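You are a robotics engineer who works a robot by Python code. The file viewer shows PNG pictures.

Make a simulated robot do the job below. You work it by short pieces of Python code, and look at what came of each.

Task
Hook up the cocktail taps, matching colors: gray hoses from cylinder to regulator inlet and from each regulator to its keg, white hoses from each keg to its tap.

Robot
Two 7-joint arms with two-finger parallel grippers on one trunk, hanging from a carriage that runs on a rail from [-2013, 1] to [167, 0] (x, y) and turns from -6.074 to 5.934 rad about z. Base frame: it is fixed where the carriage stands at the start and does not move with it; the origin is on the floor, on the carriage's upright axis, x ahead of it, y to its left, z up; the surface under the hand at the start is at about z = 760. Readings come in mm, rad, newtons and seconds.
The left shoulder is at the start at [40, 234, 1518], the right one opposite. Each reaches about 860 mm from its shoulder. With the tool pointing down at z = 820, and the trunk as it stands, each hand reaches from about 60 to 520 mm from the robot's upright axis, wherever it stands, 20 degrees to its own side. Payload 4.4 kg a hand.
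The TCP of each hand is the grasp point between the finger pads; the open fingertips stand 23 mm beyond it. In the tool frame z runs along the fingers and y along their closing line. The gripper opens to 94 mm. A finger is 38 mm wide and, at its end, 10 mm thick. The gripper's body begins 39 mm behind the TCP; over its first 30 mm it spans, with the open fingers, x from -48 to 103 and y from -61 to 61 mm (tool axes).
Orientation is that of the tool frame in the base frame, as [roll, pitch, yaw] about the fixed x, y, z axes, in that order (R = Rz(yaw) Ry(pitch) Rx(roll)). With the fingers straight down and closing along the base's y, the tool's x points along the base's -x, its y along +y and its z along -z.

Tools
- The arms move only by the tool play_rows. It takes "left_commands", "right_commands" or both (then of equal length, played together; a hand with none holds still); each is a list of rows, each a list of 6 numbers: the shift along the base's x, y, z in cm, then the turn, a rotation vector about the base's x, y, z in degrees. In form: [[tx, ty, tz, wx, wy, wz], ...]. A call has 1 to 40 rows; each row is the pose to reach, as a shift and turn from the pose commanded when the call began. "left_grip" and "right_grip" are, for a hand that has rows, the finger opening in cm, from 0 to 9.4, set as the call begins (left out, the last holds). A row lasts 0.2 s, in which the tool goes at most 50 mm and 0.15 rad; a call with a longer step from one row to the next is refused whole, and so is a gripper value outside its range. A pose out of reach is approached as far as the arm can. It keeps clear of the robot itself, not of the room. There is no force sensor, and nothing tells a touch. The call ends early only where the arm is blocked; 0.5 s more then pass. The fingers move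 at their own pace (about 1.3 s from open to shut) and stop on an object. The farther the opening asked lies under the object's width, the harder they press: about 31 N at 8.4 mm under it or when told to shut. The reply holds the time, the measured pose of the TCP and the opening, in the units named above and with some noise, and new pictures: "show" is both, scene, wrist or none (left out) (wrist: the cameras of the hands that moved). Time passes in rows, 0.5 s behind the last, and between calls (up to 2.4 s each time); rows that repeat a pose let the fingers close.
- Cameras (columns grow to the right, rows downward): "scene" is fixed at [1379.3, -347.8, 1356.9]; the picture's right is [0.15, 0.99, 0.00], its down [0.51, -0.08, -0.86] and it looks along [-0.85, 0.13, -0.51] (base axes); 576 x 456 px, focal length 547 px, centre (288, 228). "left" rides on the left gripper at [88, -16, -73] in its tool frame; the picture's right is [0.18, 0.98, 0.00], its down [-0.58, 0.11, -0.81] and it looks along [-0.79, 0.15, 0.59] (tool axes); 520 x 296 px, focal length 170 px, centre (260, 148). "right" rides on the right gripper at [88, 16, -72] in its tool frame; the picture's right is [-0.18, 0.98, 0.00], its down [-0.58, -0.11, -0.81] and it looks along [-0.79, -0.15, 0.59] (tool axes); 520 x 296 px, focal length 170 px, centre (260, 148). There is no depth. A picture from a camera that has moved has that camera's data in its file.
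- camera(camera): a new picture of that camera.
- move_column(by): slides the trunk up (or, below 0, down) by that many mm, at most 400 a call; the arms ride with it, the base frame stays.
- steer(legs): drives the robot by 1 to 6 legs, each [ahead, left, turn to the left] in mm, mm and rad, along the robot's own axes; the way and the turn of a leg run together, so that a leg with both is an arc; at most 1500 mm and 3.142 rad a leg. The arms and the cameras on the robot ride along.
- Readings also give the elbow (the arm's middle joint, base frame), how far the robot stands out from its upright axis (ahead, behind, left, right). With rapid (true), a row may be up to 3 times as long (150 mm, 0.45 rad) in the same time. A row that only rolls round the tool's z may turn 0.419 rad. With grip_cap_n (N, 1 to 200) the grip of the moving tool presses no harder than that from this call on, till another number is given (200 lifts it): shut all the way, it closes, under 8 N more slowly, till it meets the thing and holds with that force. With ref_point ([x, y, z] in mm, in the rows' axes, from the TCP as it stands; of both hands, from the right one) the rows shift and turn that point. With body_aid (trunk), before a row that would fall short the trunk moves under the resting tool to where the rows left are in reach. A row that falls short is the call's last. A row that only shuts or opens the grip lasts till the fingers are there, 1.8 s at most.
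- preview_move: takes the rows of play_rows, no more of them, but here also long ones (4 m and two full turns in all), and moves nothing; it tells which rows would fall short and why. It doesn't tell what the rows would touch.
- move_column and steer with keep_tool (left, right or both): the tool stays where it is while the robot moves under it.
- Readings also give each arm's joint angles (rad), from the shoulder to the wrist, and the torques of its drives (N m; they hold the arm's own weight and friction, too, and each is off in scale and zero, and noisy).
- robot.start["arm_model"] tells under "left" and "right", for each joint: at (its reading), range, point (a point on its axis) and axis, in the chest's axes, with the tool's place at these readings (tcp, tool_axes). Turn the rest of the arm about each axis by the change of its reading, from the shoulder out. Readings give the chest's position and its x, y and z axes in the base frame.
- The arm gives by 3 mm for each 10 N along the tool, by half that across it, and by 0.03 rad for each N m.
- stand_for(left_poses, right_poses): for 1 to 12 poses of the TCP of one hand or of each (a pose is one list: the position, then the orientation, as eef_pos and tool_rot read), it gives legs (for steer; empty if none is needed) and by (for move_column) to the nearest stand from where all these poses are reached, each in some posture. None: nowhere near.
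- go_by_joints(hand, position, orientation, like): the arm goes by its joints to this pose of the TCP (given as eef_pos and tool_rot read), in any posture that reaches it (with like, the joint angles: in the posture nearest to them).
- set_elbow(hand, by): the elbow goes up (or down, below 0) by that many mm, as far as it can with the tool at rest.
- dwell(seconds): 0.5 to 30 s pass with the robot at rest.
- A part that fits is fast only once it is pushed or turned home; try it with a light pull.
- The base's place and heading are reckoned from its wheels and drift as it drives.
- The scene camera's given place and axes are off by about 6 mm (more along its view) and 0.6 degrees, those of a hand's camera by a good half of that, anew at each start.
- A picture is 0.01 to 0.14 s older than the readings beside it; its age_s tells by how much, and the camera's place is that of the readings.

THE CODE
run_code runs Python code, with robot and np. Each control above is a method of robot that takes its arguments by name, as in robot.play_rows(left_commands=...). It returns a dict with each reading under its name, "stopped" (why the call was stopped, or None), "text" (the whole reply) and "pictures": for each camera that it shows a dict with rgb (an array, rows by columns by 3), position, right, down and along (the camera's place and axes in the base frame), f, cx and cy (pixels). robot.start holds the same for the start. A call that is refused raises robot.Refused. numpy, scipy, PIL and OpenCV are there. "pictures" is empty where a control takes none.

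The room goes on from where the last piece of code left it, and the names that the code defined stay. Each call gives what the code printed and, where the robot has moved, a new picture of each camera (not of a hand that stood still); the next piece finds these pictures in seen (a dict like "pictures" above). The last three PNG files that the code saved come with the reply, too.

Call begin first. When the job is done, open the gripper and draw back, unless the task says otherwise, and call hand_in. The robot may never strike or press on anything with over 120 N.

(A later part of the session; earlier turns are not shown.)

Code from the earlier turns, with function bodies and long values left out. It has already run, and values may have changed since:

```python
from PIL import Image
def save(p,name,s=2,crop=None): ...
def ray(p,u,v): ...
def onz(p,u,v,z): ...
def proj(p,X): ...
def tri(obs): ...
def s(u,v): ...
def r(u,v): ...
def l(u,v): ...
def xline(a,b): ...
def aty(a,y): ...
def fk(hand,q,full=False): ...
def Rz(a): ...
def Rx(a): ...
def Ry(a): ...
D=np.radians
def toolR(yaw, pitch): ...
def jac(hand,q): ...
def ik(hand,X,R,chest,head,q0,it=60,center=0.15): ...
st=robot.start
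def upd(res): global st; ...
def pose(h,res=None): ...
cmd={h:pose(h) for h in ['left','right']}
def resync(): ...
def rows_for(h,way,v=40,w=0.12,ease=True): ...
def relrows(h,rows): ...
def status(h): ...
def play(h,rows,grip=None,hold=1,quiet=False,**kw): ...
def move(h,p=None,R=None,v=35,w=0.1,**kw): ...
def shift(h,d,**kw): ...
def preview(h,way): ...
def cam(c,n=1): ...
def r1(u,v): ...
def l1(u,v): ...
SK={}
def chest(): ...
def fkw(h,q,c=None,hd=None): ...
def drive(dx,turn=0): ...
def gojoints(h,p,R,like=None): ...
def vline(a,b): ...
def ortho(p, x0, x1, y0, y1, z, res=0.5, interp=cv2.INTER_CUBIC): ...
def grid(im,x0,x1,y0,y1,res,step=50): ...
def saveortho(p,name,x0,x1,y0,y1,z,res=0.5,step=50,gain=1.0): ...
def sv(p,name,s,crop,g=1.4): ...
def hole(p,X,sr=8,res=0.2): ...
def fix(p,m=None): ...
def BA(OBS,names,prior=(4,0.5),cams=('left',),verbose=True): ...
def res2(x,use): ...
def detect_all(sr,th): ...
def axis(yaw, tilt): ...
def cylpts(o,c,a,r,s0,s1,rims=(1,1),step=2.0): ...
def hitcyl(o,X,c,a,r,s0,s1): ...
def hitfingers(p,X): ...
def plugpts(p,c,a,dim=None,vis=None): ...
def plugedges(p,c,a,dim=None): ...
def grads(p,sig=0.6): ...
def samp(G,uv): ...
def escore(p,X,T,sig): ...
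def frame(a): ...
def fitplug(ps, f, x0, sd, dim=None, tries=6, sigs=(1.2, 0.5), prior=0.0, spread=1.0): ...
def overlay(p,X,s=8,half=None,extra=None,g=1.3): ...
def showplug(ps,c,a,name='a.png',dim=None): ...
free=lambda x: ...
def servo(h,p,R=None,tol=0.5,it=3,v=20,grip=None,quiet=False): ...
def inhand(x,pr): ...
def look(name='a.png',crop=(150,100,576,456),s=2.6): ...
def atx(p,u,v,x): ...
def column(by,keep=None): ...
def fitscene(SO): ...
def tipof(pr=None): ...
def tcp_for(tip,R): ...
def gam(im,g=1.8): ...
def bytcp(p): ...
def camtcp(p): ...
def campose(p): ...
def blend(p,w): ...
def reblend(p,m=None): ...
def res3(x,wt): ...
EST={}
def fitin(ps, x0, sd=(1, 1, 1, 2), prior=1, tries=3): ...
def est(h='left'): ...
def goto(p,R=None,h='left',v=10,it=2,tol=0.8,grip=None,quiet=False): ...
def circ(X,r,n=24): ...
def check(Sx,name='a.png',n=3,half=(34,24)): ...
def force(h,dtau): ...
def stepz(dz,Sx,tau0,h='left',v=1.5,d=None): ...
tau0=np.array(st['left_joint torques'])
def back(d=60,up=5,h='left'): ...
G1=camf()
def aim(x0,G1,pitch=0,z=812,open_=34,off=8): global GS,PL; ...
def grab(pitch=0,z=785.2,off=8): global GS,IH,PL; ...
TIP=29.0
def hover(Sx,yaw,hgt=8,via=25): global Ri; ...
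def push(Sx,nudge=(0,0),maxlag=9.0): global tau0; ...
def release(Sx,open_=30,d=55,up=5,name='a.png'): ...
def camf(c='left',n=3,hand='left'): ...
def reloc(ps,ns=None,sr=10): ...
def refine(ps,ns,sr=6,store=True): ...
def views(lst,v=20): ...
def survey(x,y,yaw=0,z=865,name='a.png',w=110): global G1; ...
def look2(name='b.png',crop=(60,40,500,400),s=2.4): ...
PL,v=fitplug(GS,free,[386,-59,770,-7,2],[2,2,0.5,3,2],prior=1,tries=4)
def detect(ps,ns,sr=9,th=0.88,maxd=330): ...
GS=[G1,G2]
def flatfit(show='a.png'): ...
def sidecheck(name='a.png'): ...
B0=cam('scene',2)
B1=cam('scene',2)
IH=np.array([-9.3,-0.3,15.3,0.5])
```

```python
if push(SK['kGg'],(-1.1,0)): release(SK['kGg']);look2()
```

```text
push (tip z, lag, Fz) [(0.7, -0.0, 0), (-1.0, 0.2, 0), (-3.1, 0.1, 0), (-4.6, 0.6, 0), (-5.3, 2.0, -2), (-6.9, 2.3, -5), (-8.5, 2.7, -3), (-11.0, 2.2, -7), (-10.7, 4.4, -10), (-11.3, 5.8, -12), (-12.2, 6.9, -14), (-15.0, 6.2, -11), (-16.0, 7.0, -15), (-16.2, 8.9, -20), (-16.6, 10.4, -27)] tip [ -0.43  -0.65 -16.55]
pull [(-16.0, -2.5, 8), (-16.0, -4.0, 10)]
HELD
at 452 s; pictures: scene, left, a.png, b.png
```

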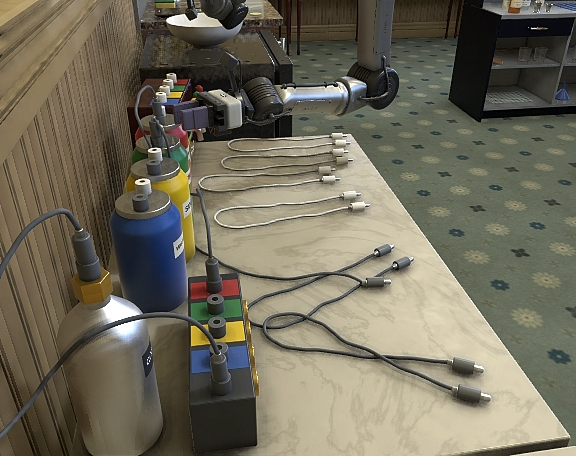

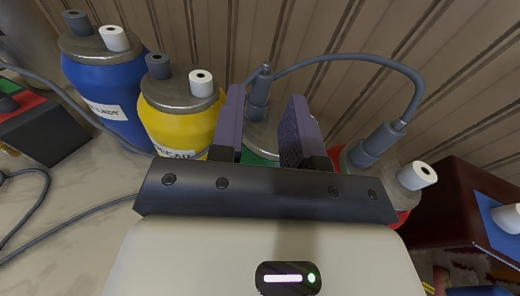

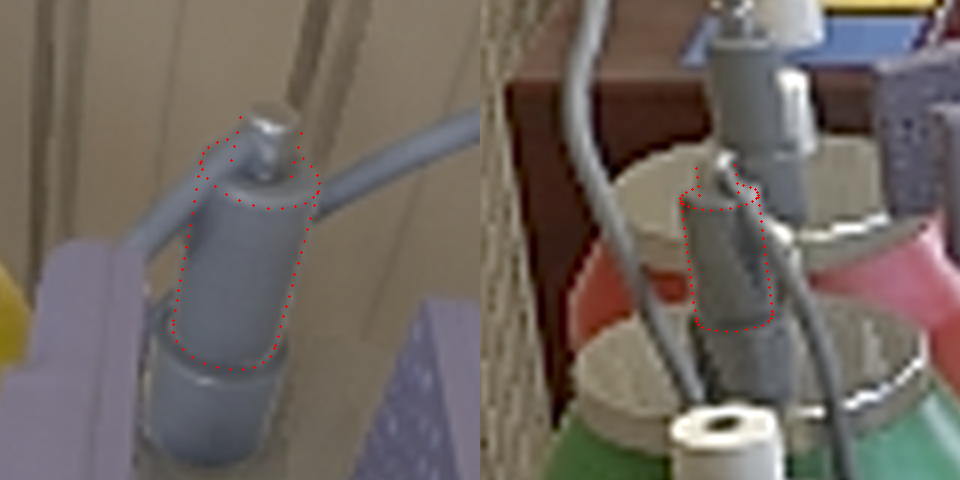

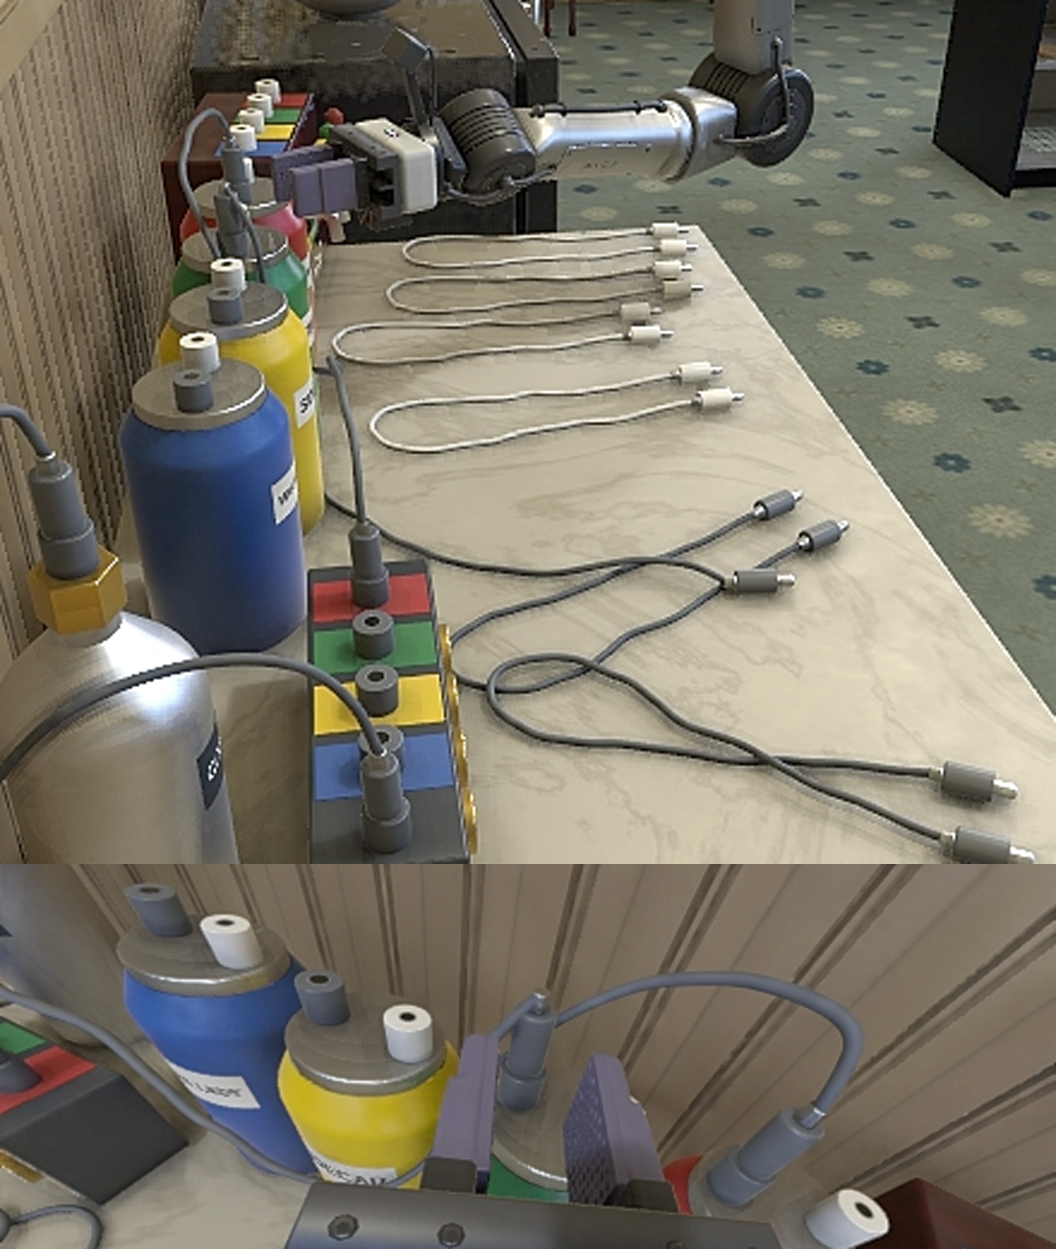

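```python
move('left',[400,-260,1040],toolR(10,75),v=15,quiet=True)
move('left',[560,-220,1020],toolR(0,60),v=20,grip=94,quiet=True)
drive(140)
ps=views([([770,-280,965],0,65),([800,-290,960],5,78)])
reloc(ps,['rG','rY','rB'])
Bs=camf('scene');X=onz(Bs,375,282,769);print(X)
move('left',[720,-180,960],toolR(0,50),v=20,quiet=True)
survey(X[0],X[1]-12,-5)
```

```text
robot [81.8, 1.4, -1.281] chest (array([  79.7,   -0.3, 1348.5]), np.float64(-1.2820022592526104)) out [449.0, 127.0, 633.0, 552.0]
reloc 5 obs; shift [-0.1   0.58] deg 0.01 res [('rG', [-1.0, 0.3]), ('rY', [-0.8, 0.3]), ('rG', [0.5, -0.4]), ('rY', [0.6, -0.3]), ('rB', [0.3, 0.1])]
[619.9  -61.52 769.  ]
[-0.761, 0.51, 0.483, 1.855, 1.232, -0.827, 2.241]
at 467 s; pictures: scene, right, left, a.png
```

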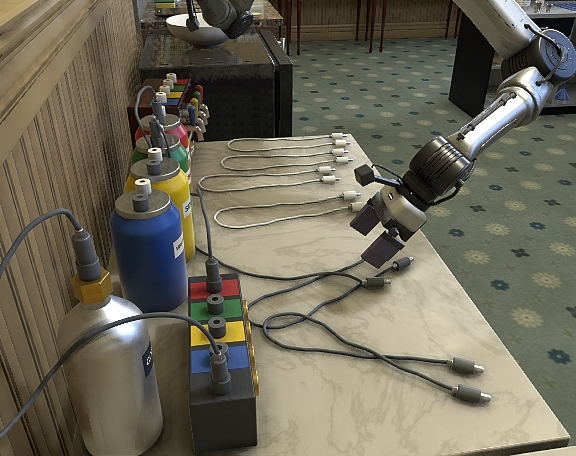

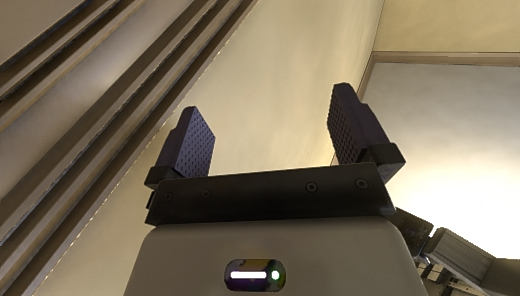

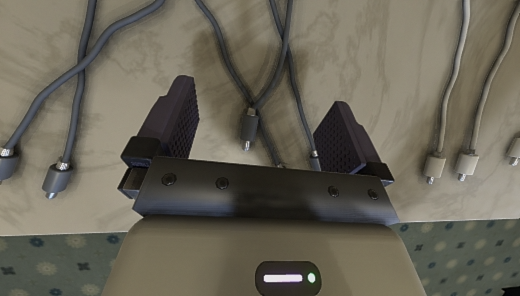

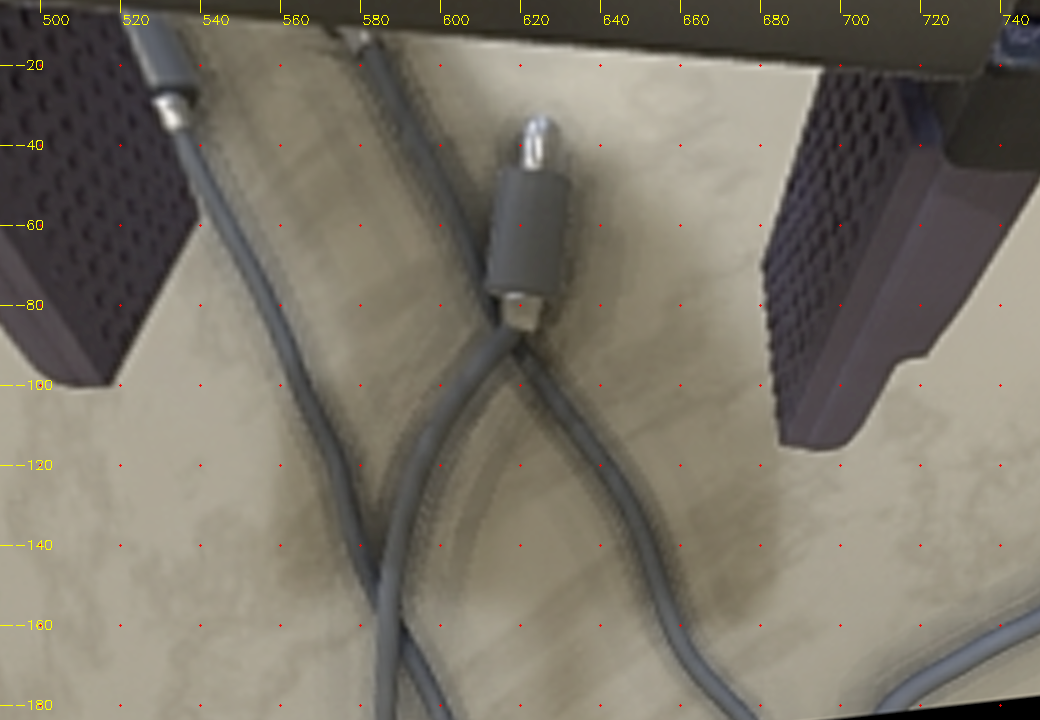

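```python
def nudge(dx,off=5,z=795.5):
    g=PL[:3]-off*axis(PL[3],0);g[2]=z+8
    goto(g,toolR(PL[3],0),v=4,it=1,quiet=True)
    shift('left',[0,0,z-est()[0][2]],v=2.5,hold=1,quiet=True)
    e=Rz(D(PL[3]))@np.array([1.,0,0])
    shift('left',e*dx,v=3,hold=2,quiet=True)
    shift('left',-e*np.sign(dx)*7,v=2,hold=3,quiet=True)
    G=camf();saveortho(G,'c.png',PL[0]+dx-70,PL[0]+dx+60,PL[1]-60,PL[1]+50,769,0.2,20,1.3);return G
aim([622,-62,769.3,-6,0],G1)
G3=nudge(42)
```

```text
plug [622.75 -63.42 769.74  -6.2    2.2 ] -4.32 q [-0.55, 0.689, 0.175, 1.773, 0.707, -1.286, 2.716]
at 478 s; pictures: scene, left, a.png, b.png, c.png
```

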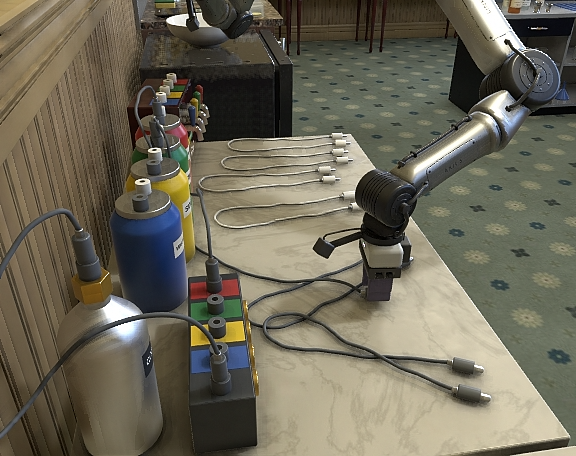

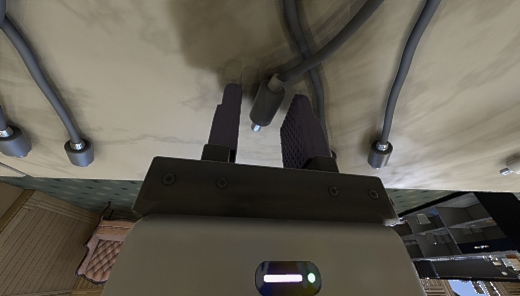

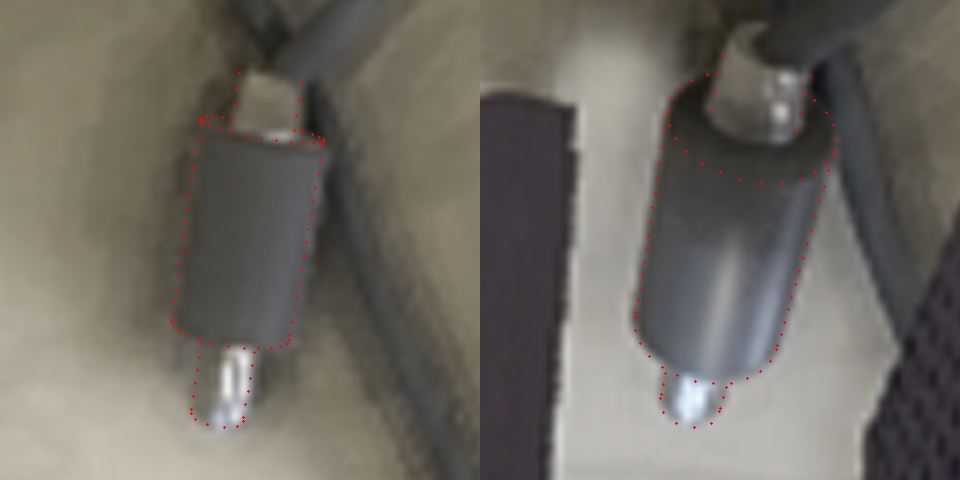

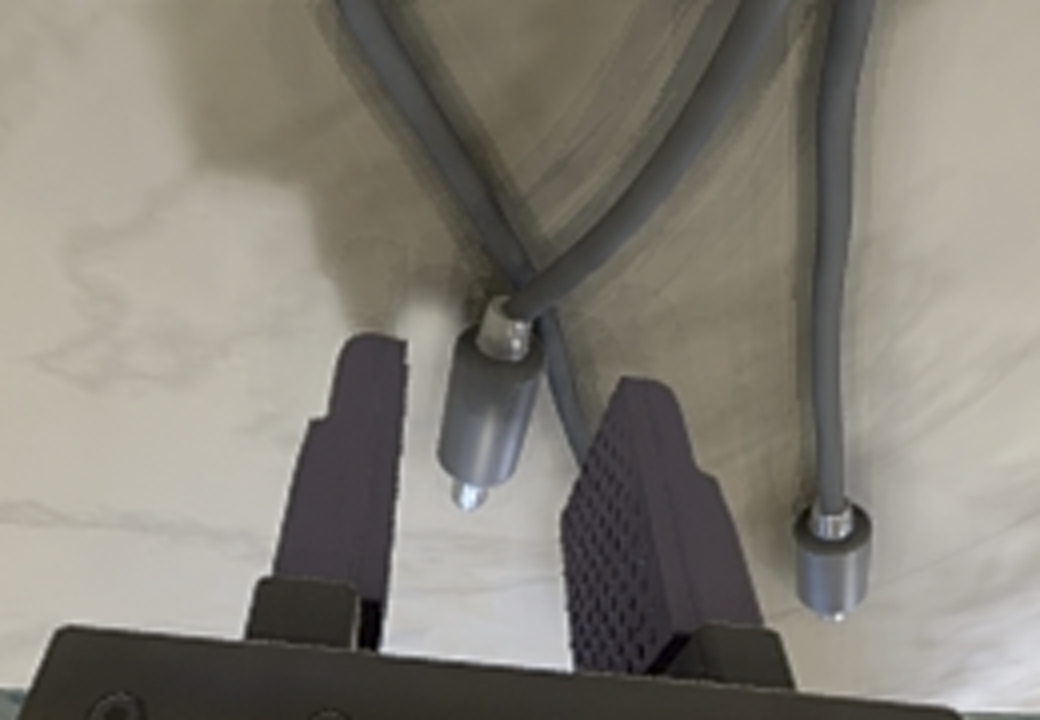

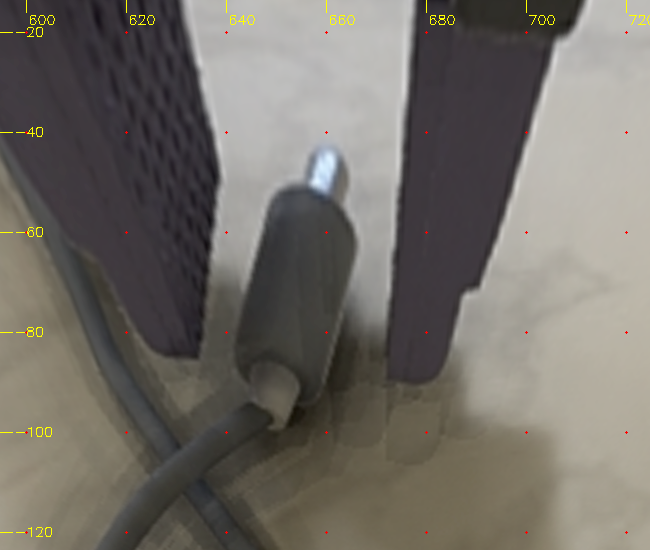

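```python
def refit(G,x0,sd=(2,2,0.4,4,1.5)):
    global PL,GS
    GS=[G];PL,v=fitplug(GS,free,x0,sd,prior=1,tries=5);print('refit',PL,round(v,2));showplug(GS,*free(PL),name='b.png');return v
def grab2(off=9,z=785.4):
    global IH
    grab(off=off,z=z);f=flatfit();IH=0.7*f+0.3*IH;print('IH used',IH)
shift('left',[0,0,10],v=4,quiet=True,grip=26,hold=3)
G3=camf();v=refit(G3,[654,-73,769.3,-13,0.5])
if v<-3.6: grab2(off=7)
```

```text
refit [654.34 -73.88 769.31 -14.14  -0.11] -4.25
at [650.86 -80.28 785.36] plug before closing, tool frame [-9.21  0.24 17.93] tilt 1.6 skew 0.2
grip 17.7
IH [-8.97  0.04 17.74  0.19] -3.87
flat: zt 16.2 tl 0.0 -> [-7.74 -0.33 16.35  0.08] -3.9
IH used [-8.11 -0.22 16.76  0.12]
at 485 s; pictures: scene, left, b.png, a.png
```

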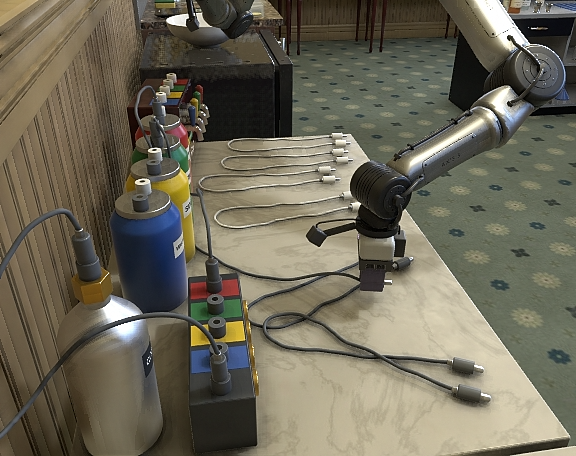

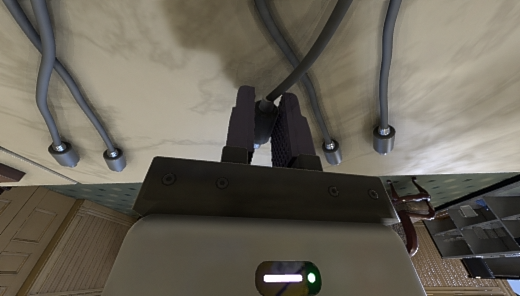

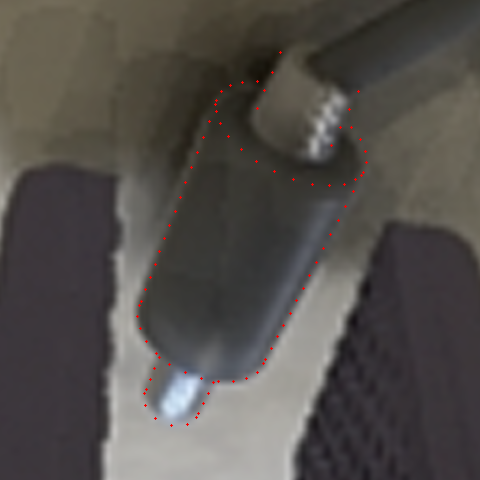

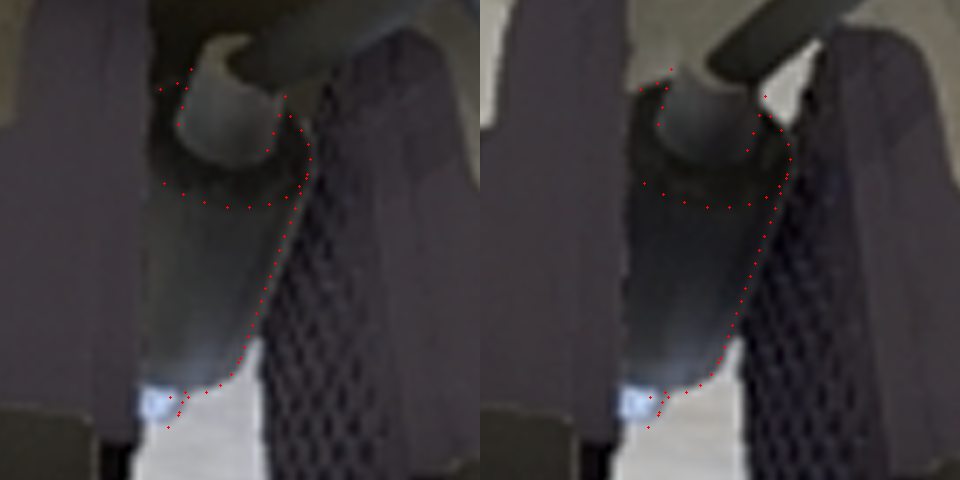

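```python
move('left',[670,-130,870],toolR(-12,25),v=12,quiet=True)
move('left',[730,-250,950],toolR(-8,75),v=10,w=0.08,quiet=True)
move('left',[752,-300,950],toolR(-5,89),v=8,hold=2,quiet=True)
look2('b.png')
A,B=hover(SK['rG'],-5,hgt=10,via=25);look2('c.png')
```

```text
goto left at [ 756.66 -332.66  917.14] miss [-0.34 -0.45 -0.49] rot [0.2  0.11 0.09] grip 17.7 q [0.201, 0.421, 0.576, 0.916, 1.922, -1.112, 1.307]
tip-socket (model) [-0.39 -0.33  9.46] axis [-0.  0. -1.]
at 496 s; pictures: scene, left, b.png, a.png, c.png
```

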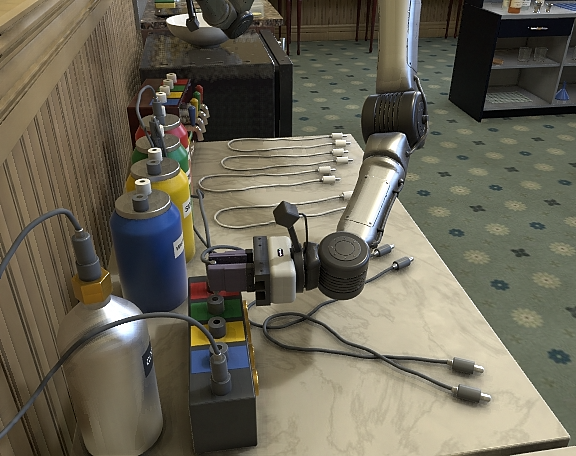

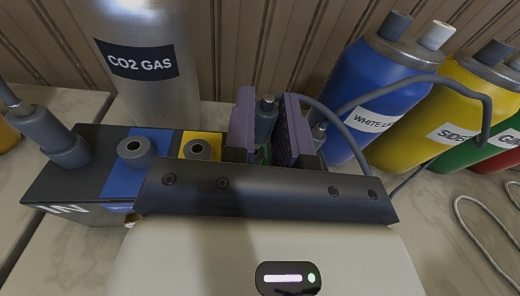

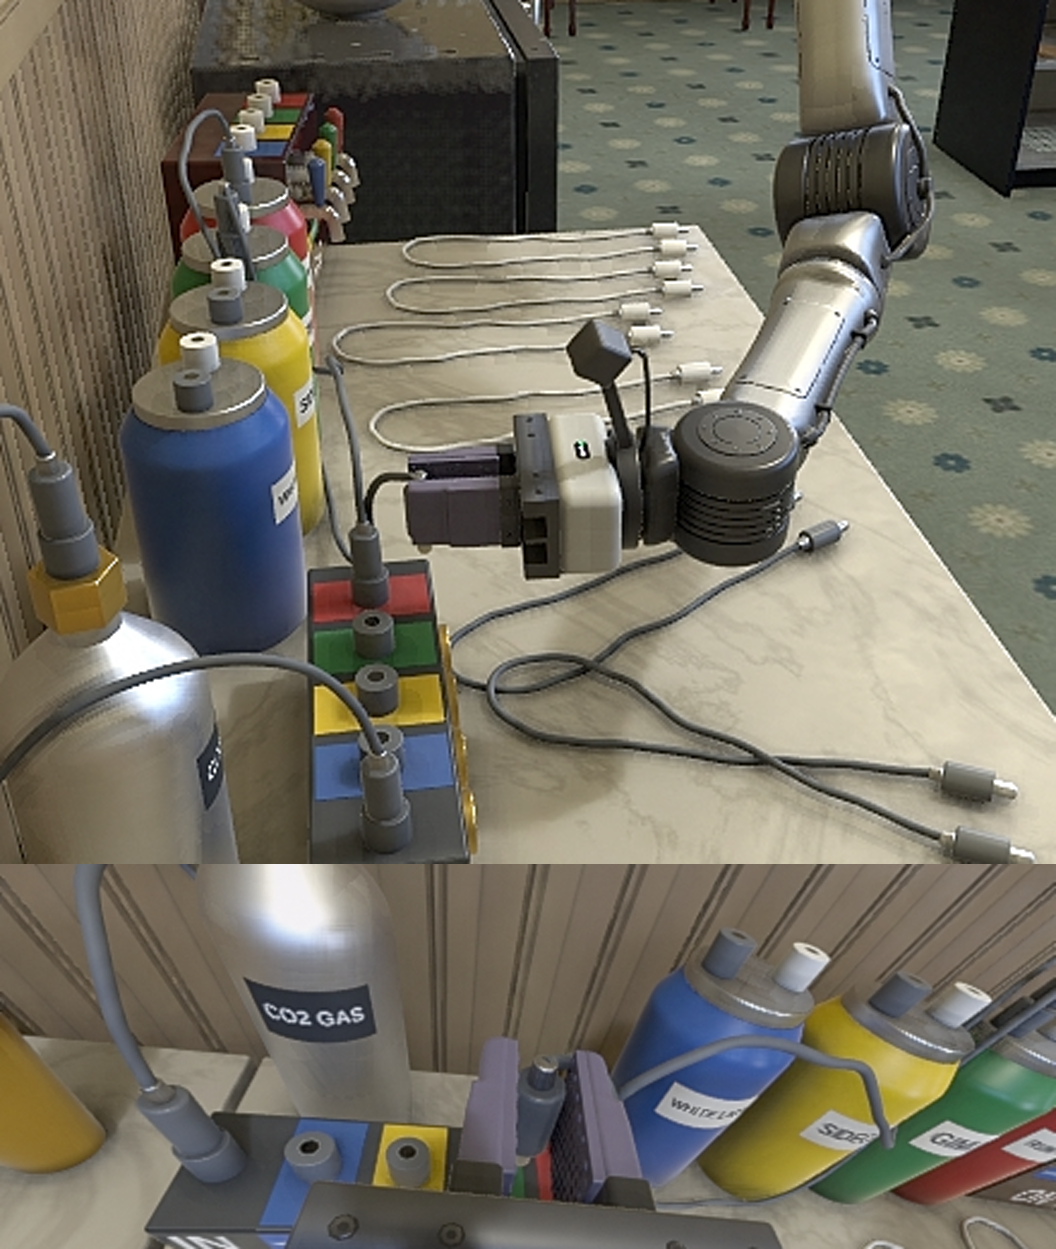

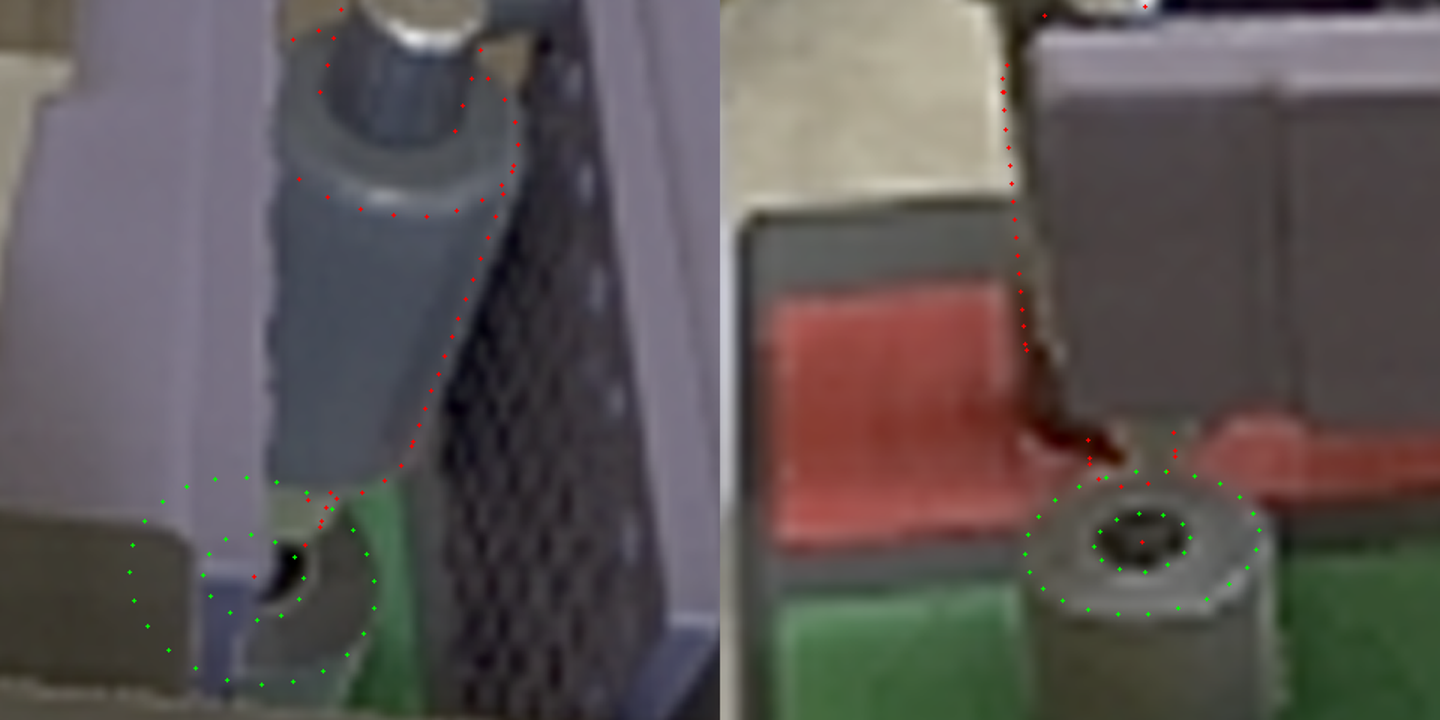

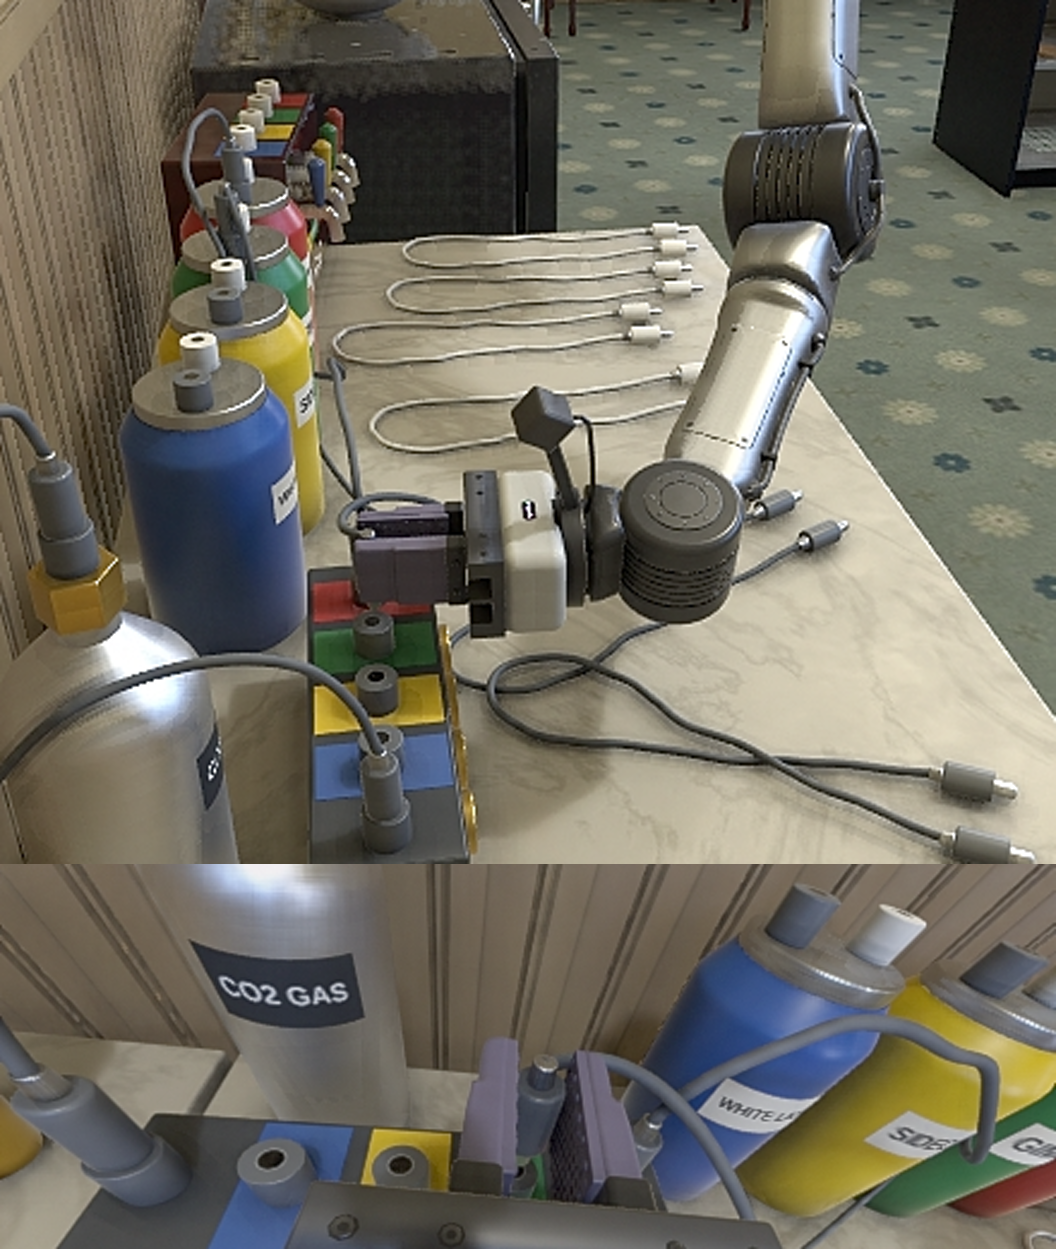

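```python
if push(SK['rG'],(0.2,-1.0)): release(SK['rG'],open_=27);look2()
```

```text
push (tip z, lag, Fz) [(2.3, 1.4, 0), (-1.3, -0.2, 0), (-1.4, 1.7, 0), (-1.5, 3.6, -3), (-6.4, 0.6, -2), (-6.8, 2.2, -4), (-9.8, 1.1, -4), (-10.2, 2.7, -4), (-10.6, 4.2, -8), (-12.6, 4.2, -13), (-13.8, 5.1, -10), (-16.2, 4.7, -12), (-15.8, 7.0, -22), (-15.7, 9.1, -28)] tip [ -0.52  -1.66 -15.66]
pull [(-15.1, -2.5, 10), (-13.4, -2.3, 10), (-11.2, -1.7, 5)]
CAME OUT
at 510 s; pictures: scene, left
```

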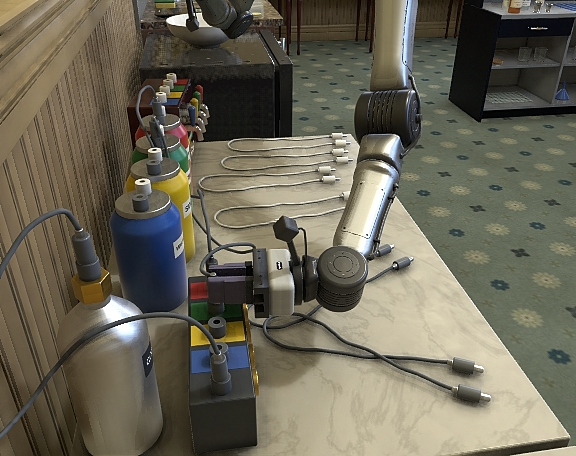

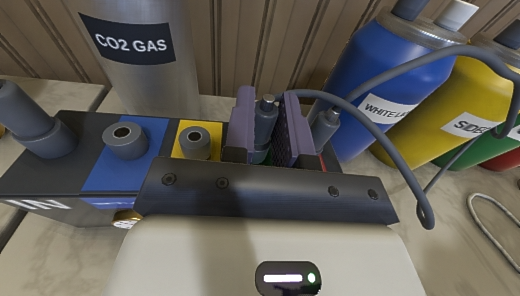

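```python
def sense(Sx):
    c_,a_=inhand(IH,est());tip=c_+a_*TIP-Sx
    return tip,(EST['left'][0]-cmd['left'][0])[2],force('left',np.array(st['left_joint torques'])-tau0)
def seat(Sx,lag0):
    log=[]
    for i in range(24):
        shift('left',[0,0,-2],v=1.5,hold=0,quiet=True)
        tip,lag,F=sense(Sx);lag-=lag0;log.append((round(float(tip[2]),1),round(float(lag),1),int(F[2])))
        if tip[2]>-4 and (lag>6.5 or F[2]<-14): print('BLOCKED EARLY',log);shift('left',[0,0,lag+4],v=3,quiet=True);return False
        if lag>11 or F[2]<-21 or tip[2]<-19: break
    print('push (tip z, lag, Fz)',log,'tip',tip);z0=np.mean([l_[0] for l_ in log[-2:]])
    if z0>-11: print('NOT DEEP');shift('left',[0,0,lag],v=3,quiet=True);return False
    up=lag-2.5;shift('left',[0,0,up],v=3,hold=0,quiet=True);log=[]
    for i in range(7):
        shift('left',[0,0,1.2],v=1.5,hold=0,quiet=True);up+=1.2
        tip,lag,F=sense(Sx);lag-=lag0;log.append((round(float(tip[2]),1),round(float(lag),1),int(F[2])))
        if F[2]>3 or lag<-3 or tip[2]>z0+2.5: break
    print('pull',log);held=tip[2]<z0+2.5
    shift('left',[0,0,-up+2],v=3,hold=1,quiet=True);tip,lag,F=sense(Sx);print('press',tip[2].round(1),int(F[2]))
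    shift('left',[0,0,lag-lag0-1.5],v=3,hold=1,quiet=True);tip,lag,F=sense(Sx);print('rest',tip[2].round(1),F.round(0))
    print('HELD' if held else 'CAME OUT');return held
def push(Sx,nudge=(0,0)):
    global tau0
    c_,a_=inhand(IH,est());tip=c_+a_*TIP-Sx;l0=(EST['left'][0]-cmd['left'][0])[2]
    shift('left',[nudge[0],nudge[1],-(tip[2]-4)],v=1.5,hold=2,quiet=True);tau0=np.array(st['left_joint torques'])
    lag0=0.5*(l0+(est()[0]-cmd['left'][0])[2])
    return seat(Sx,lag0)
tip,lag,F=sense(SK['rG']);print(tip,lag,F)
if seat(SK['rG'],lag-1.5): release(SK['rG'],open_=27);look2()
```

```text
[ -1.02  -0.95 -11.28] 1.451391641057512 [ 2.7  -0.92 -7.74]
push (tip z, lag, Fz) [(-11.3, 3.5, -8), (-12.4, 4.3, -11), (-14.8, 3.9, -10), (-15.9, 4.8, -15), (-15.4, 7.2, -23)] tip [ -1.31  -2.   -15.41]
pull [(-16.0, 0.9, 0), (-16.0, -0.2, 1), (-15.5, -0.9, 6)]
press -15.8 -11
rest -16.2 [ 2. -2. -3.]
HELD
at 520 s; pictures: scene, left, a.png, b.png
```

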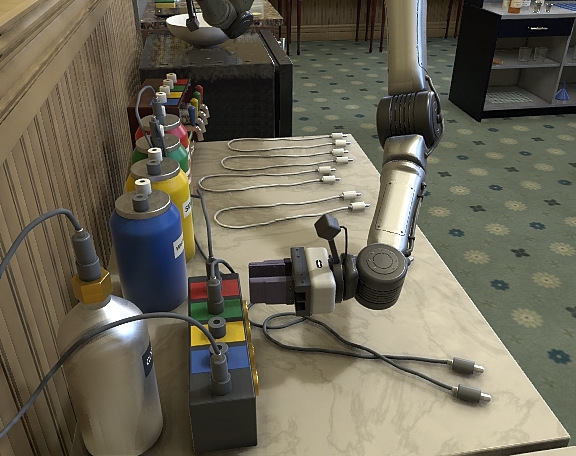

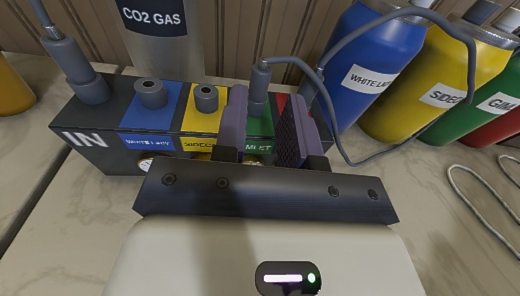

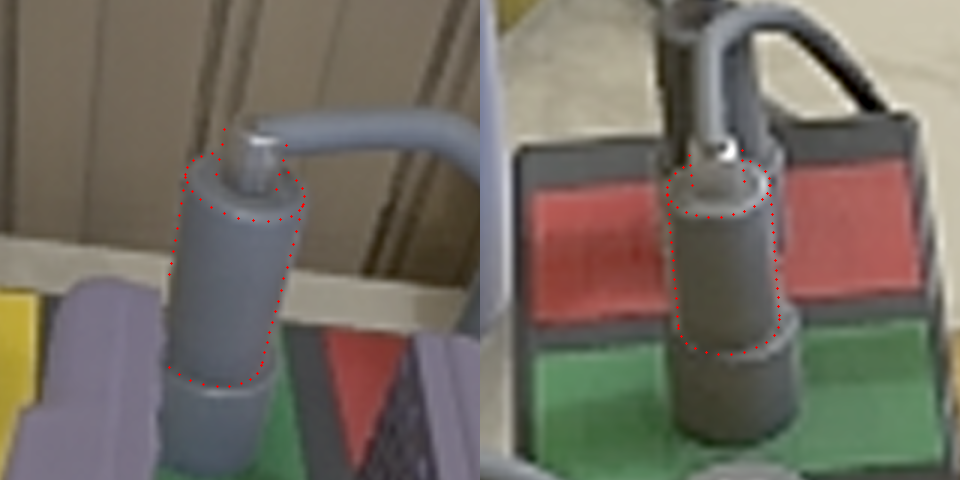

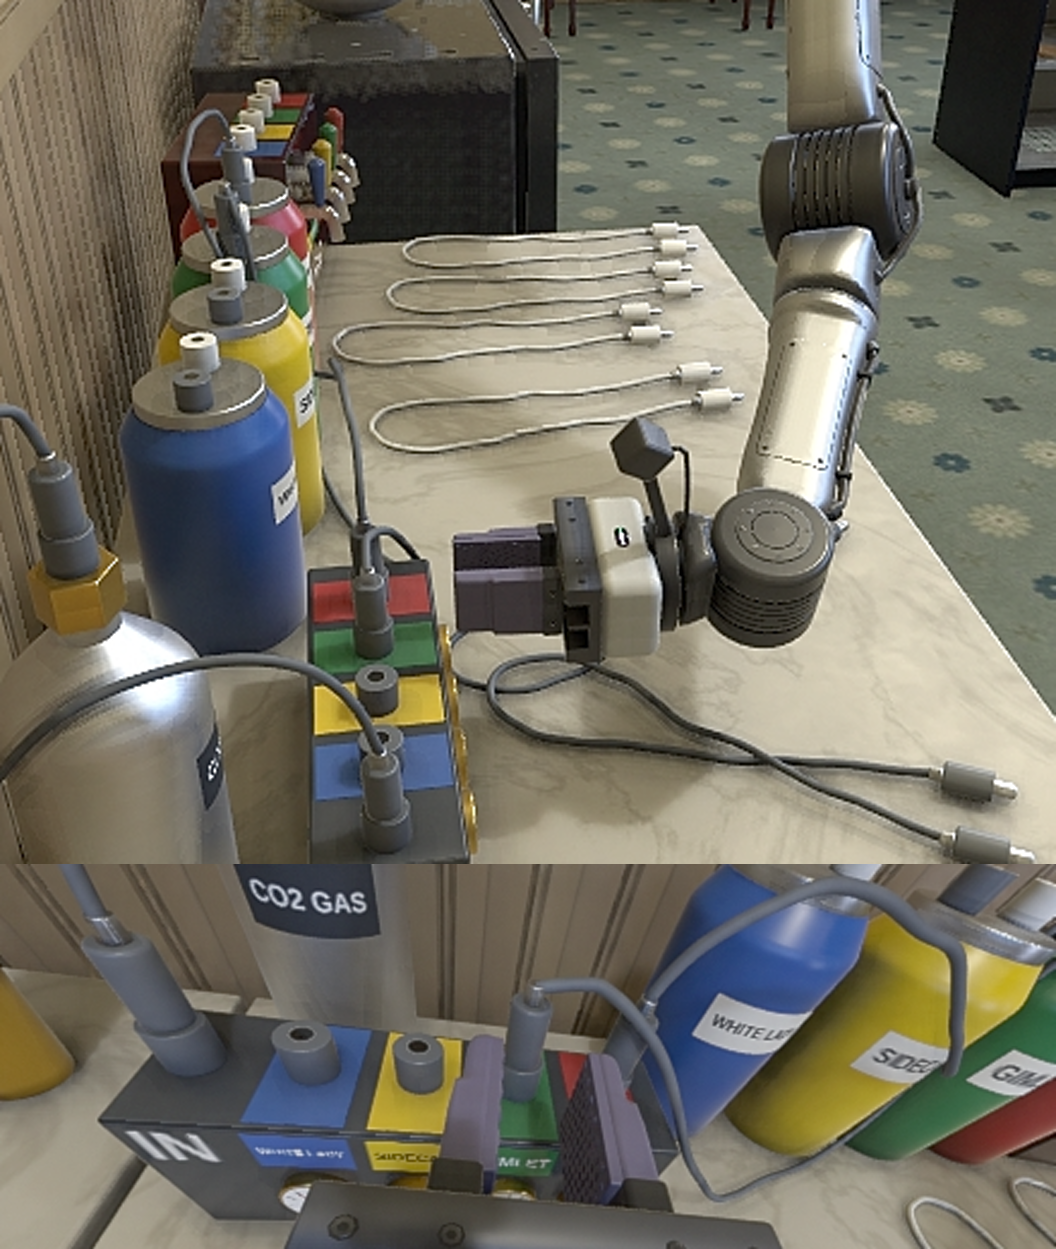

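```python
move('left',[765,-200,960],toolR(0,70),v=15,quiet=True)
move('left',[770,-100,940],toolR(0,45),v=18,quiet=True)
drive(80)
Bs=camf('scene');print(onz(Bs,468,395,769),onz(Bs,463,366,769))
survey(878,-35,-15)
```

```text
robot [158.2, 2.6, -1.285] chest (array([ 157.8,   -1. , 1349.9]), np.float64(-1.2820022592526104)) out [449.0, 165.0, 729.0, 552.0]
[895.11 -13.24 769.  ] [841.75   4.18 769.  ]
[-0.476, 0.773, 0.578, 1.145, 1.646, -1.162, 1.59]
at 527 s; pictures: scene, right, left, a.png
```

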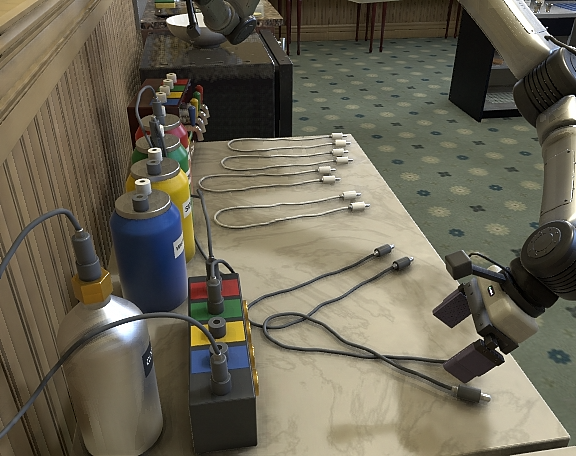

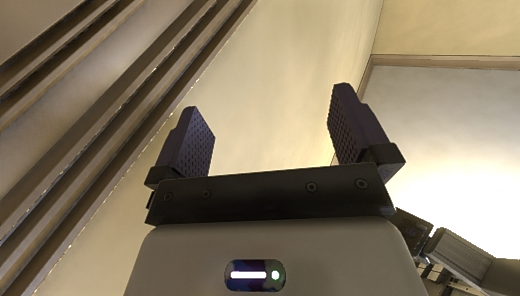

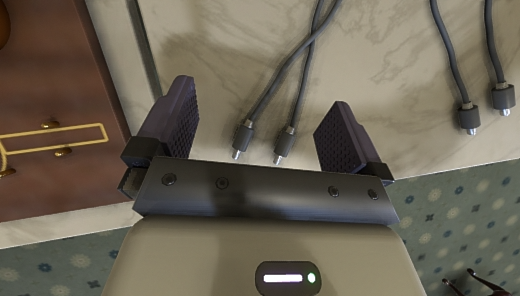

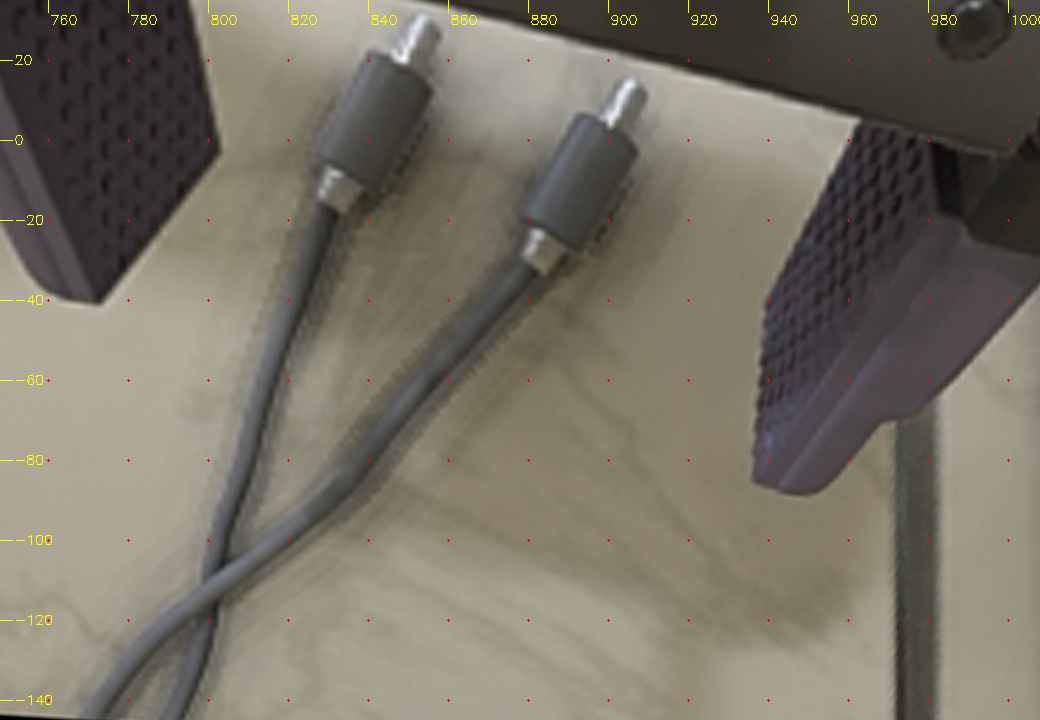

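```python
def pick(x0,off=9,open_=32):
    aim(x0,G1,open_=open_);im=Image.open('a.png').copy();im.save('b.png')
    if np.linalg.norm(PL[:2]-np.array(x0[:2]))>4.5 or abs(PL[3]-x0[3])>7: print('fit disagrees');return
    grab2(off=off)
pick([893,-10.5,769.3,-28,0])
```

```text
plug [892.88 -12.32 770.54 -30.09  -0.8 ] -4.11 q [-0.379, 0.939, 0.15, 1.148, 1.108, -1.101, 1.834]
at [889.06 -20.7  785.42] plug before closing, tool frame [-10.93   1.    16.2 ] tilt 3.4 skew 0.8
grip 17.6
IH [-10.55  -0.47  16.38   1.12] -3.78
flat: zt 16.2 tl 0.1 -> [-10.53  -0.44  16.31   0.08] -3.85
IH used [-10.54  -0.45  16.33   0.39]
at 537 s; pictures: scene, left, b.png, a.png
```

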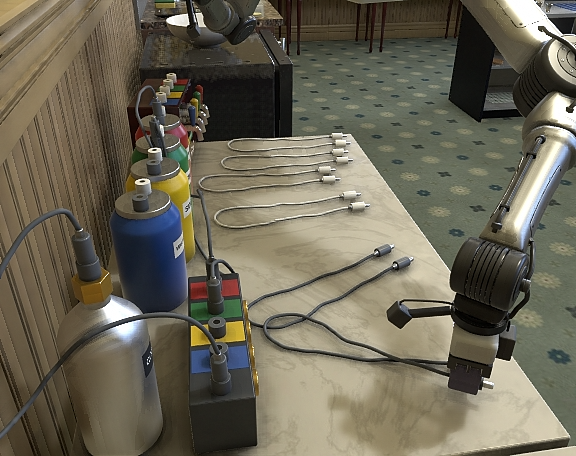

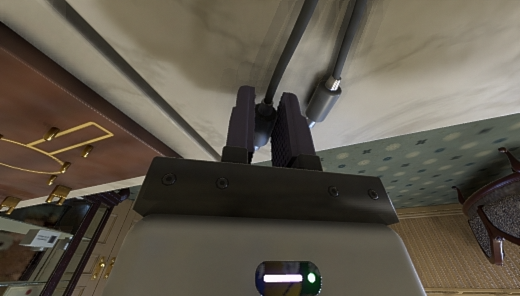

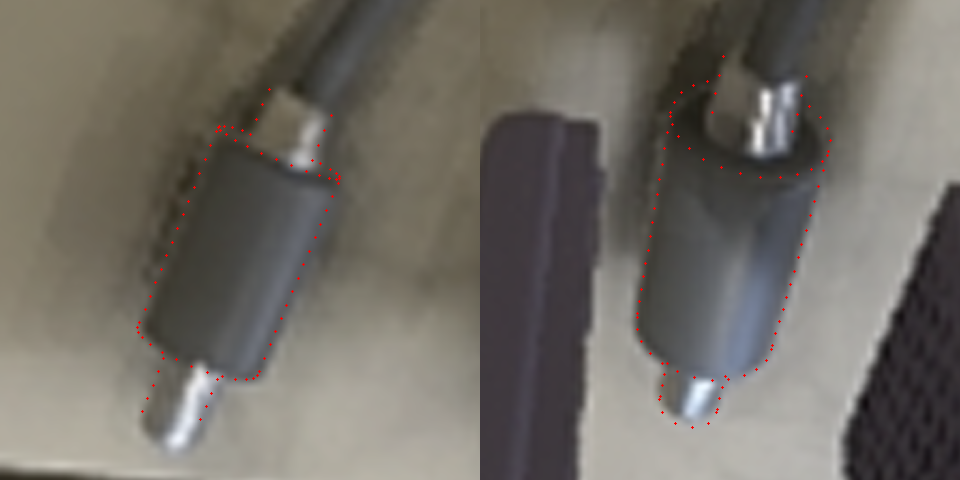

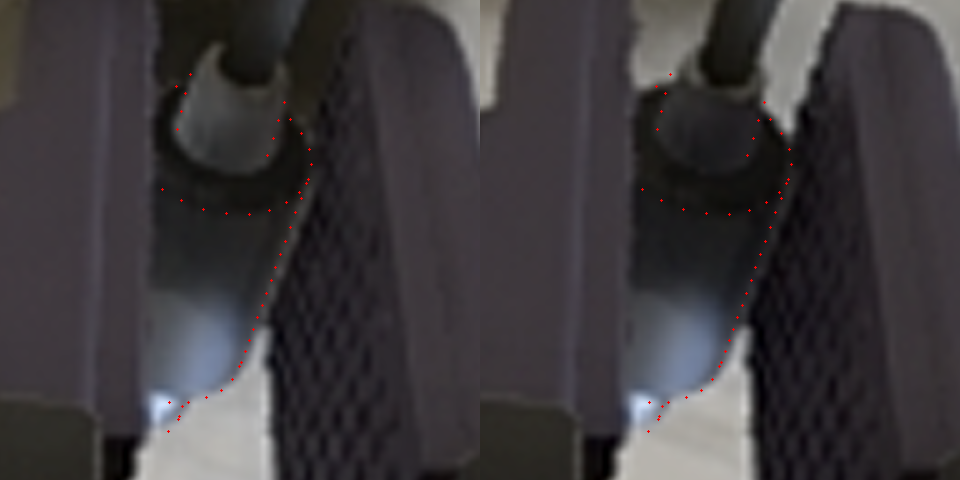

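```python
move('left',[820,-80,890],toolR(-22,20),v=12,quiet=True)
move('left',[720,-160,990],toolR(0,50),v=12,quiet=True)
drive(-160)
look2('a.png')
ps=views([([520,-320,1070],12,75),([500,-370,1060],15,85)],v=9)
reloc(ps,['kBg','kBw','kYg','kYw','kGw'])
look2('b.png')
```

```text
robot [2.6, 0.7, -1.288] chest (array([   3.8,   -0.9, 1349.1]), np.float64(-1.2888702602467448)) out [449.0, 191.0, 587.0, 552.0]
reloc 5 obs; shift [-0.23  0.57] deg -0.03 res [('kBg', [-0.1, -0.1]), ('kBw', [-0.4, -0.2]), ('kYw', [-0.1, -0.1]), ('kBg', [-0.2, 0.3]), ('kGw', [1.7, 0.2])]
at 552 s; pictures: scene, right, left, a.png, b.png
```

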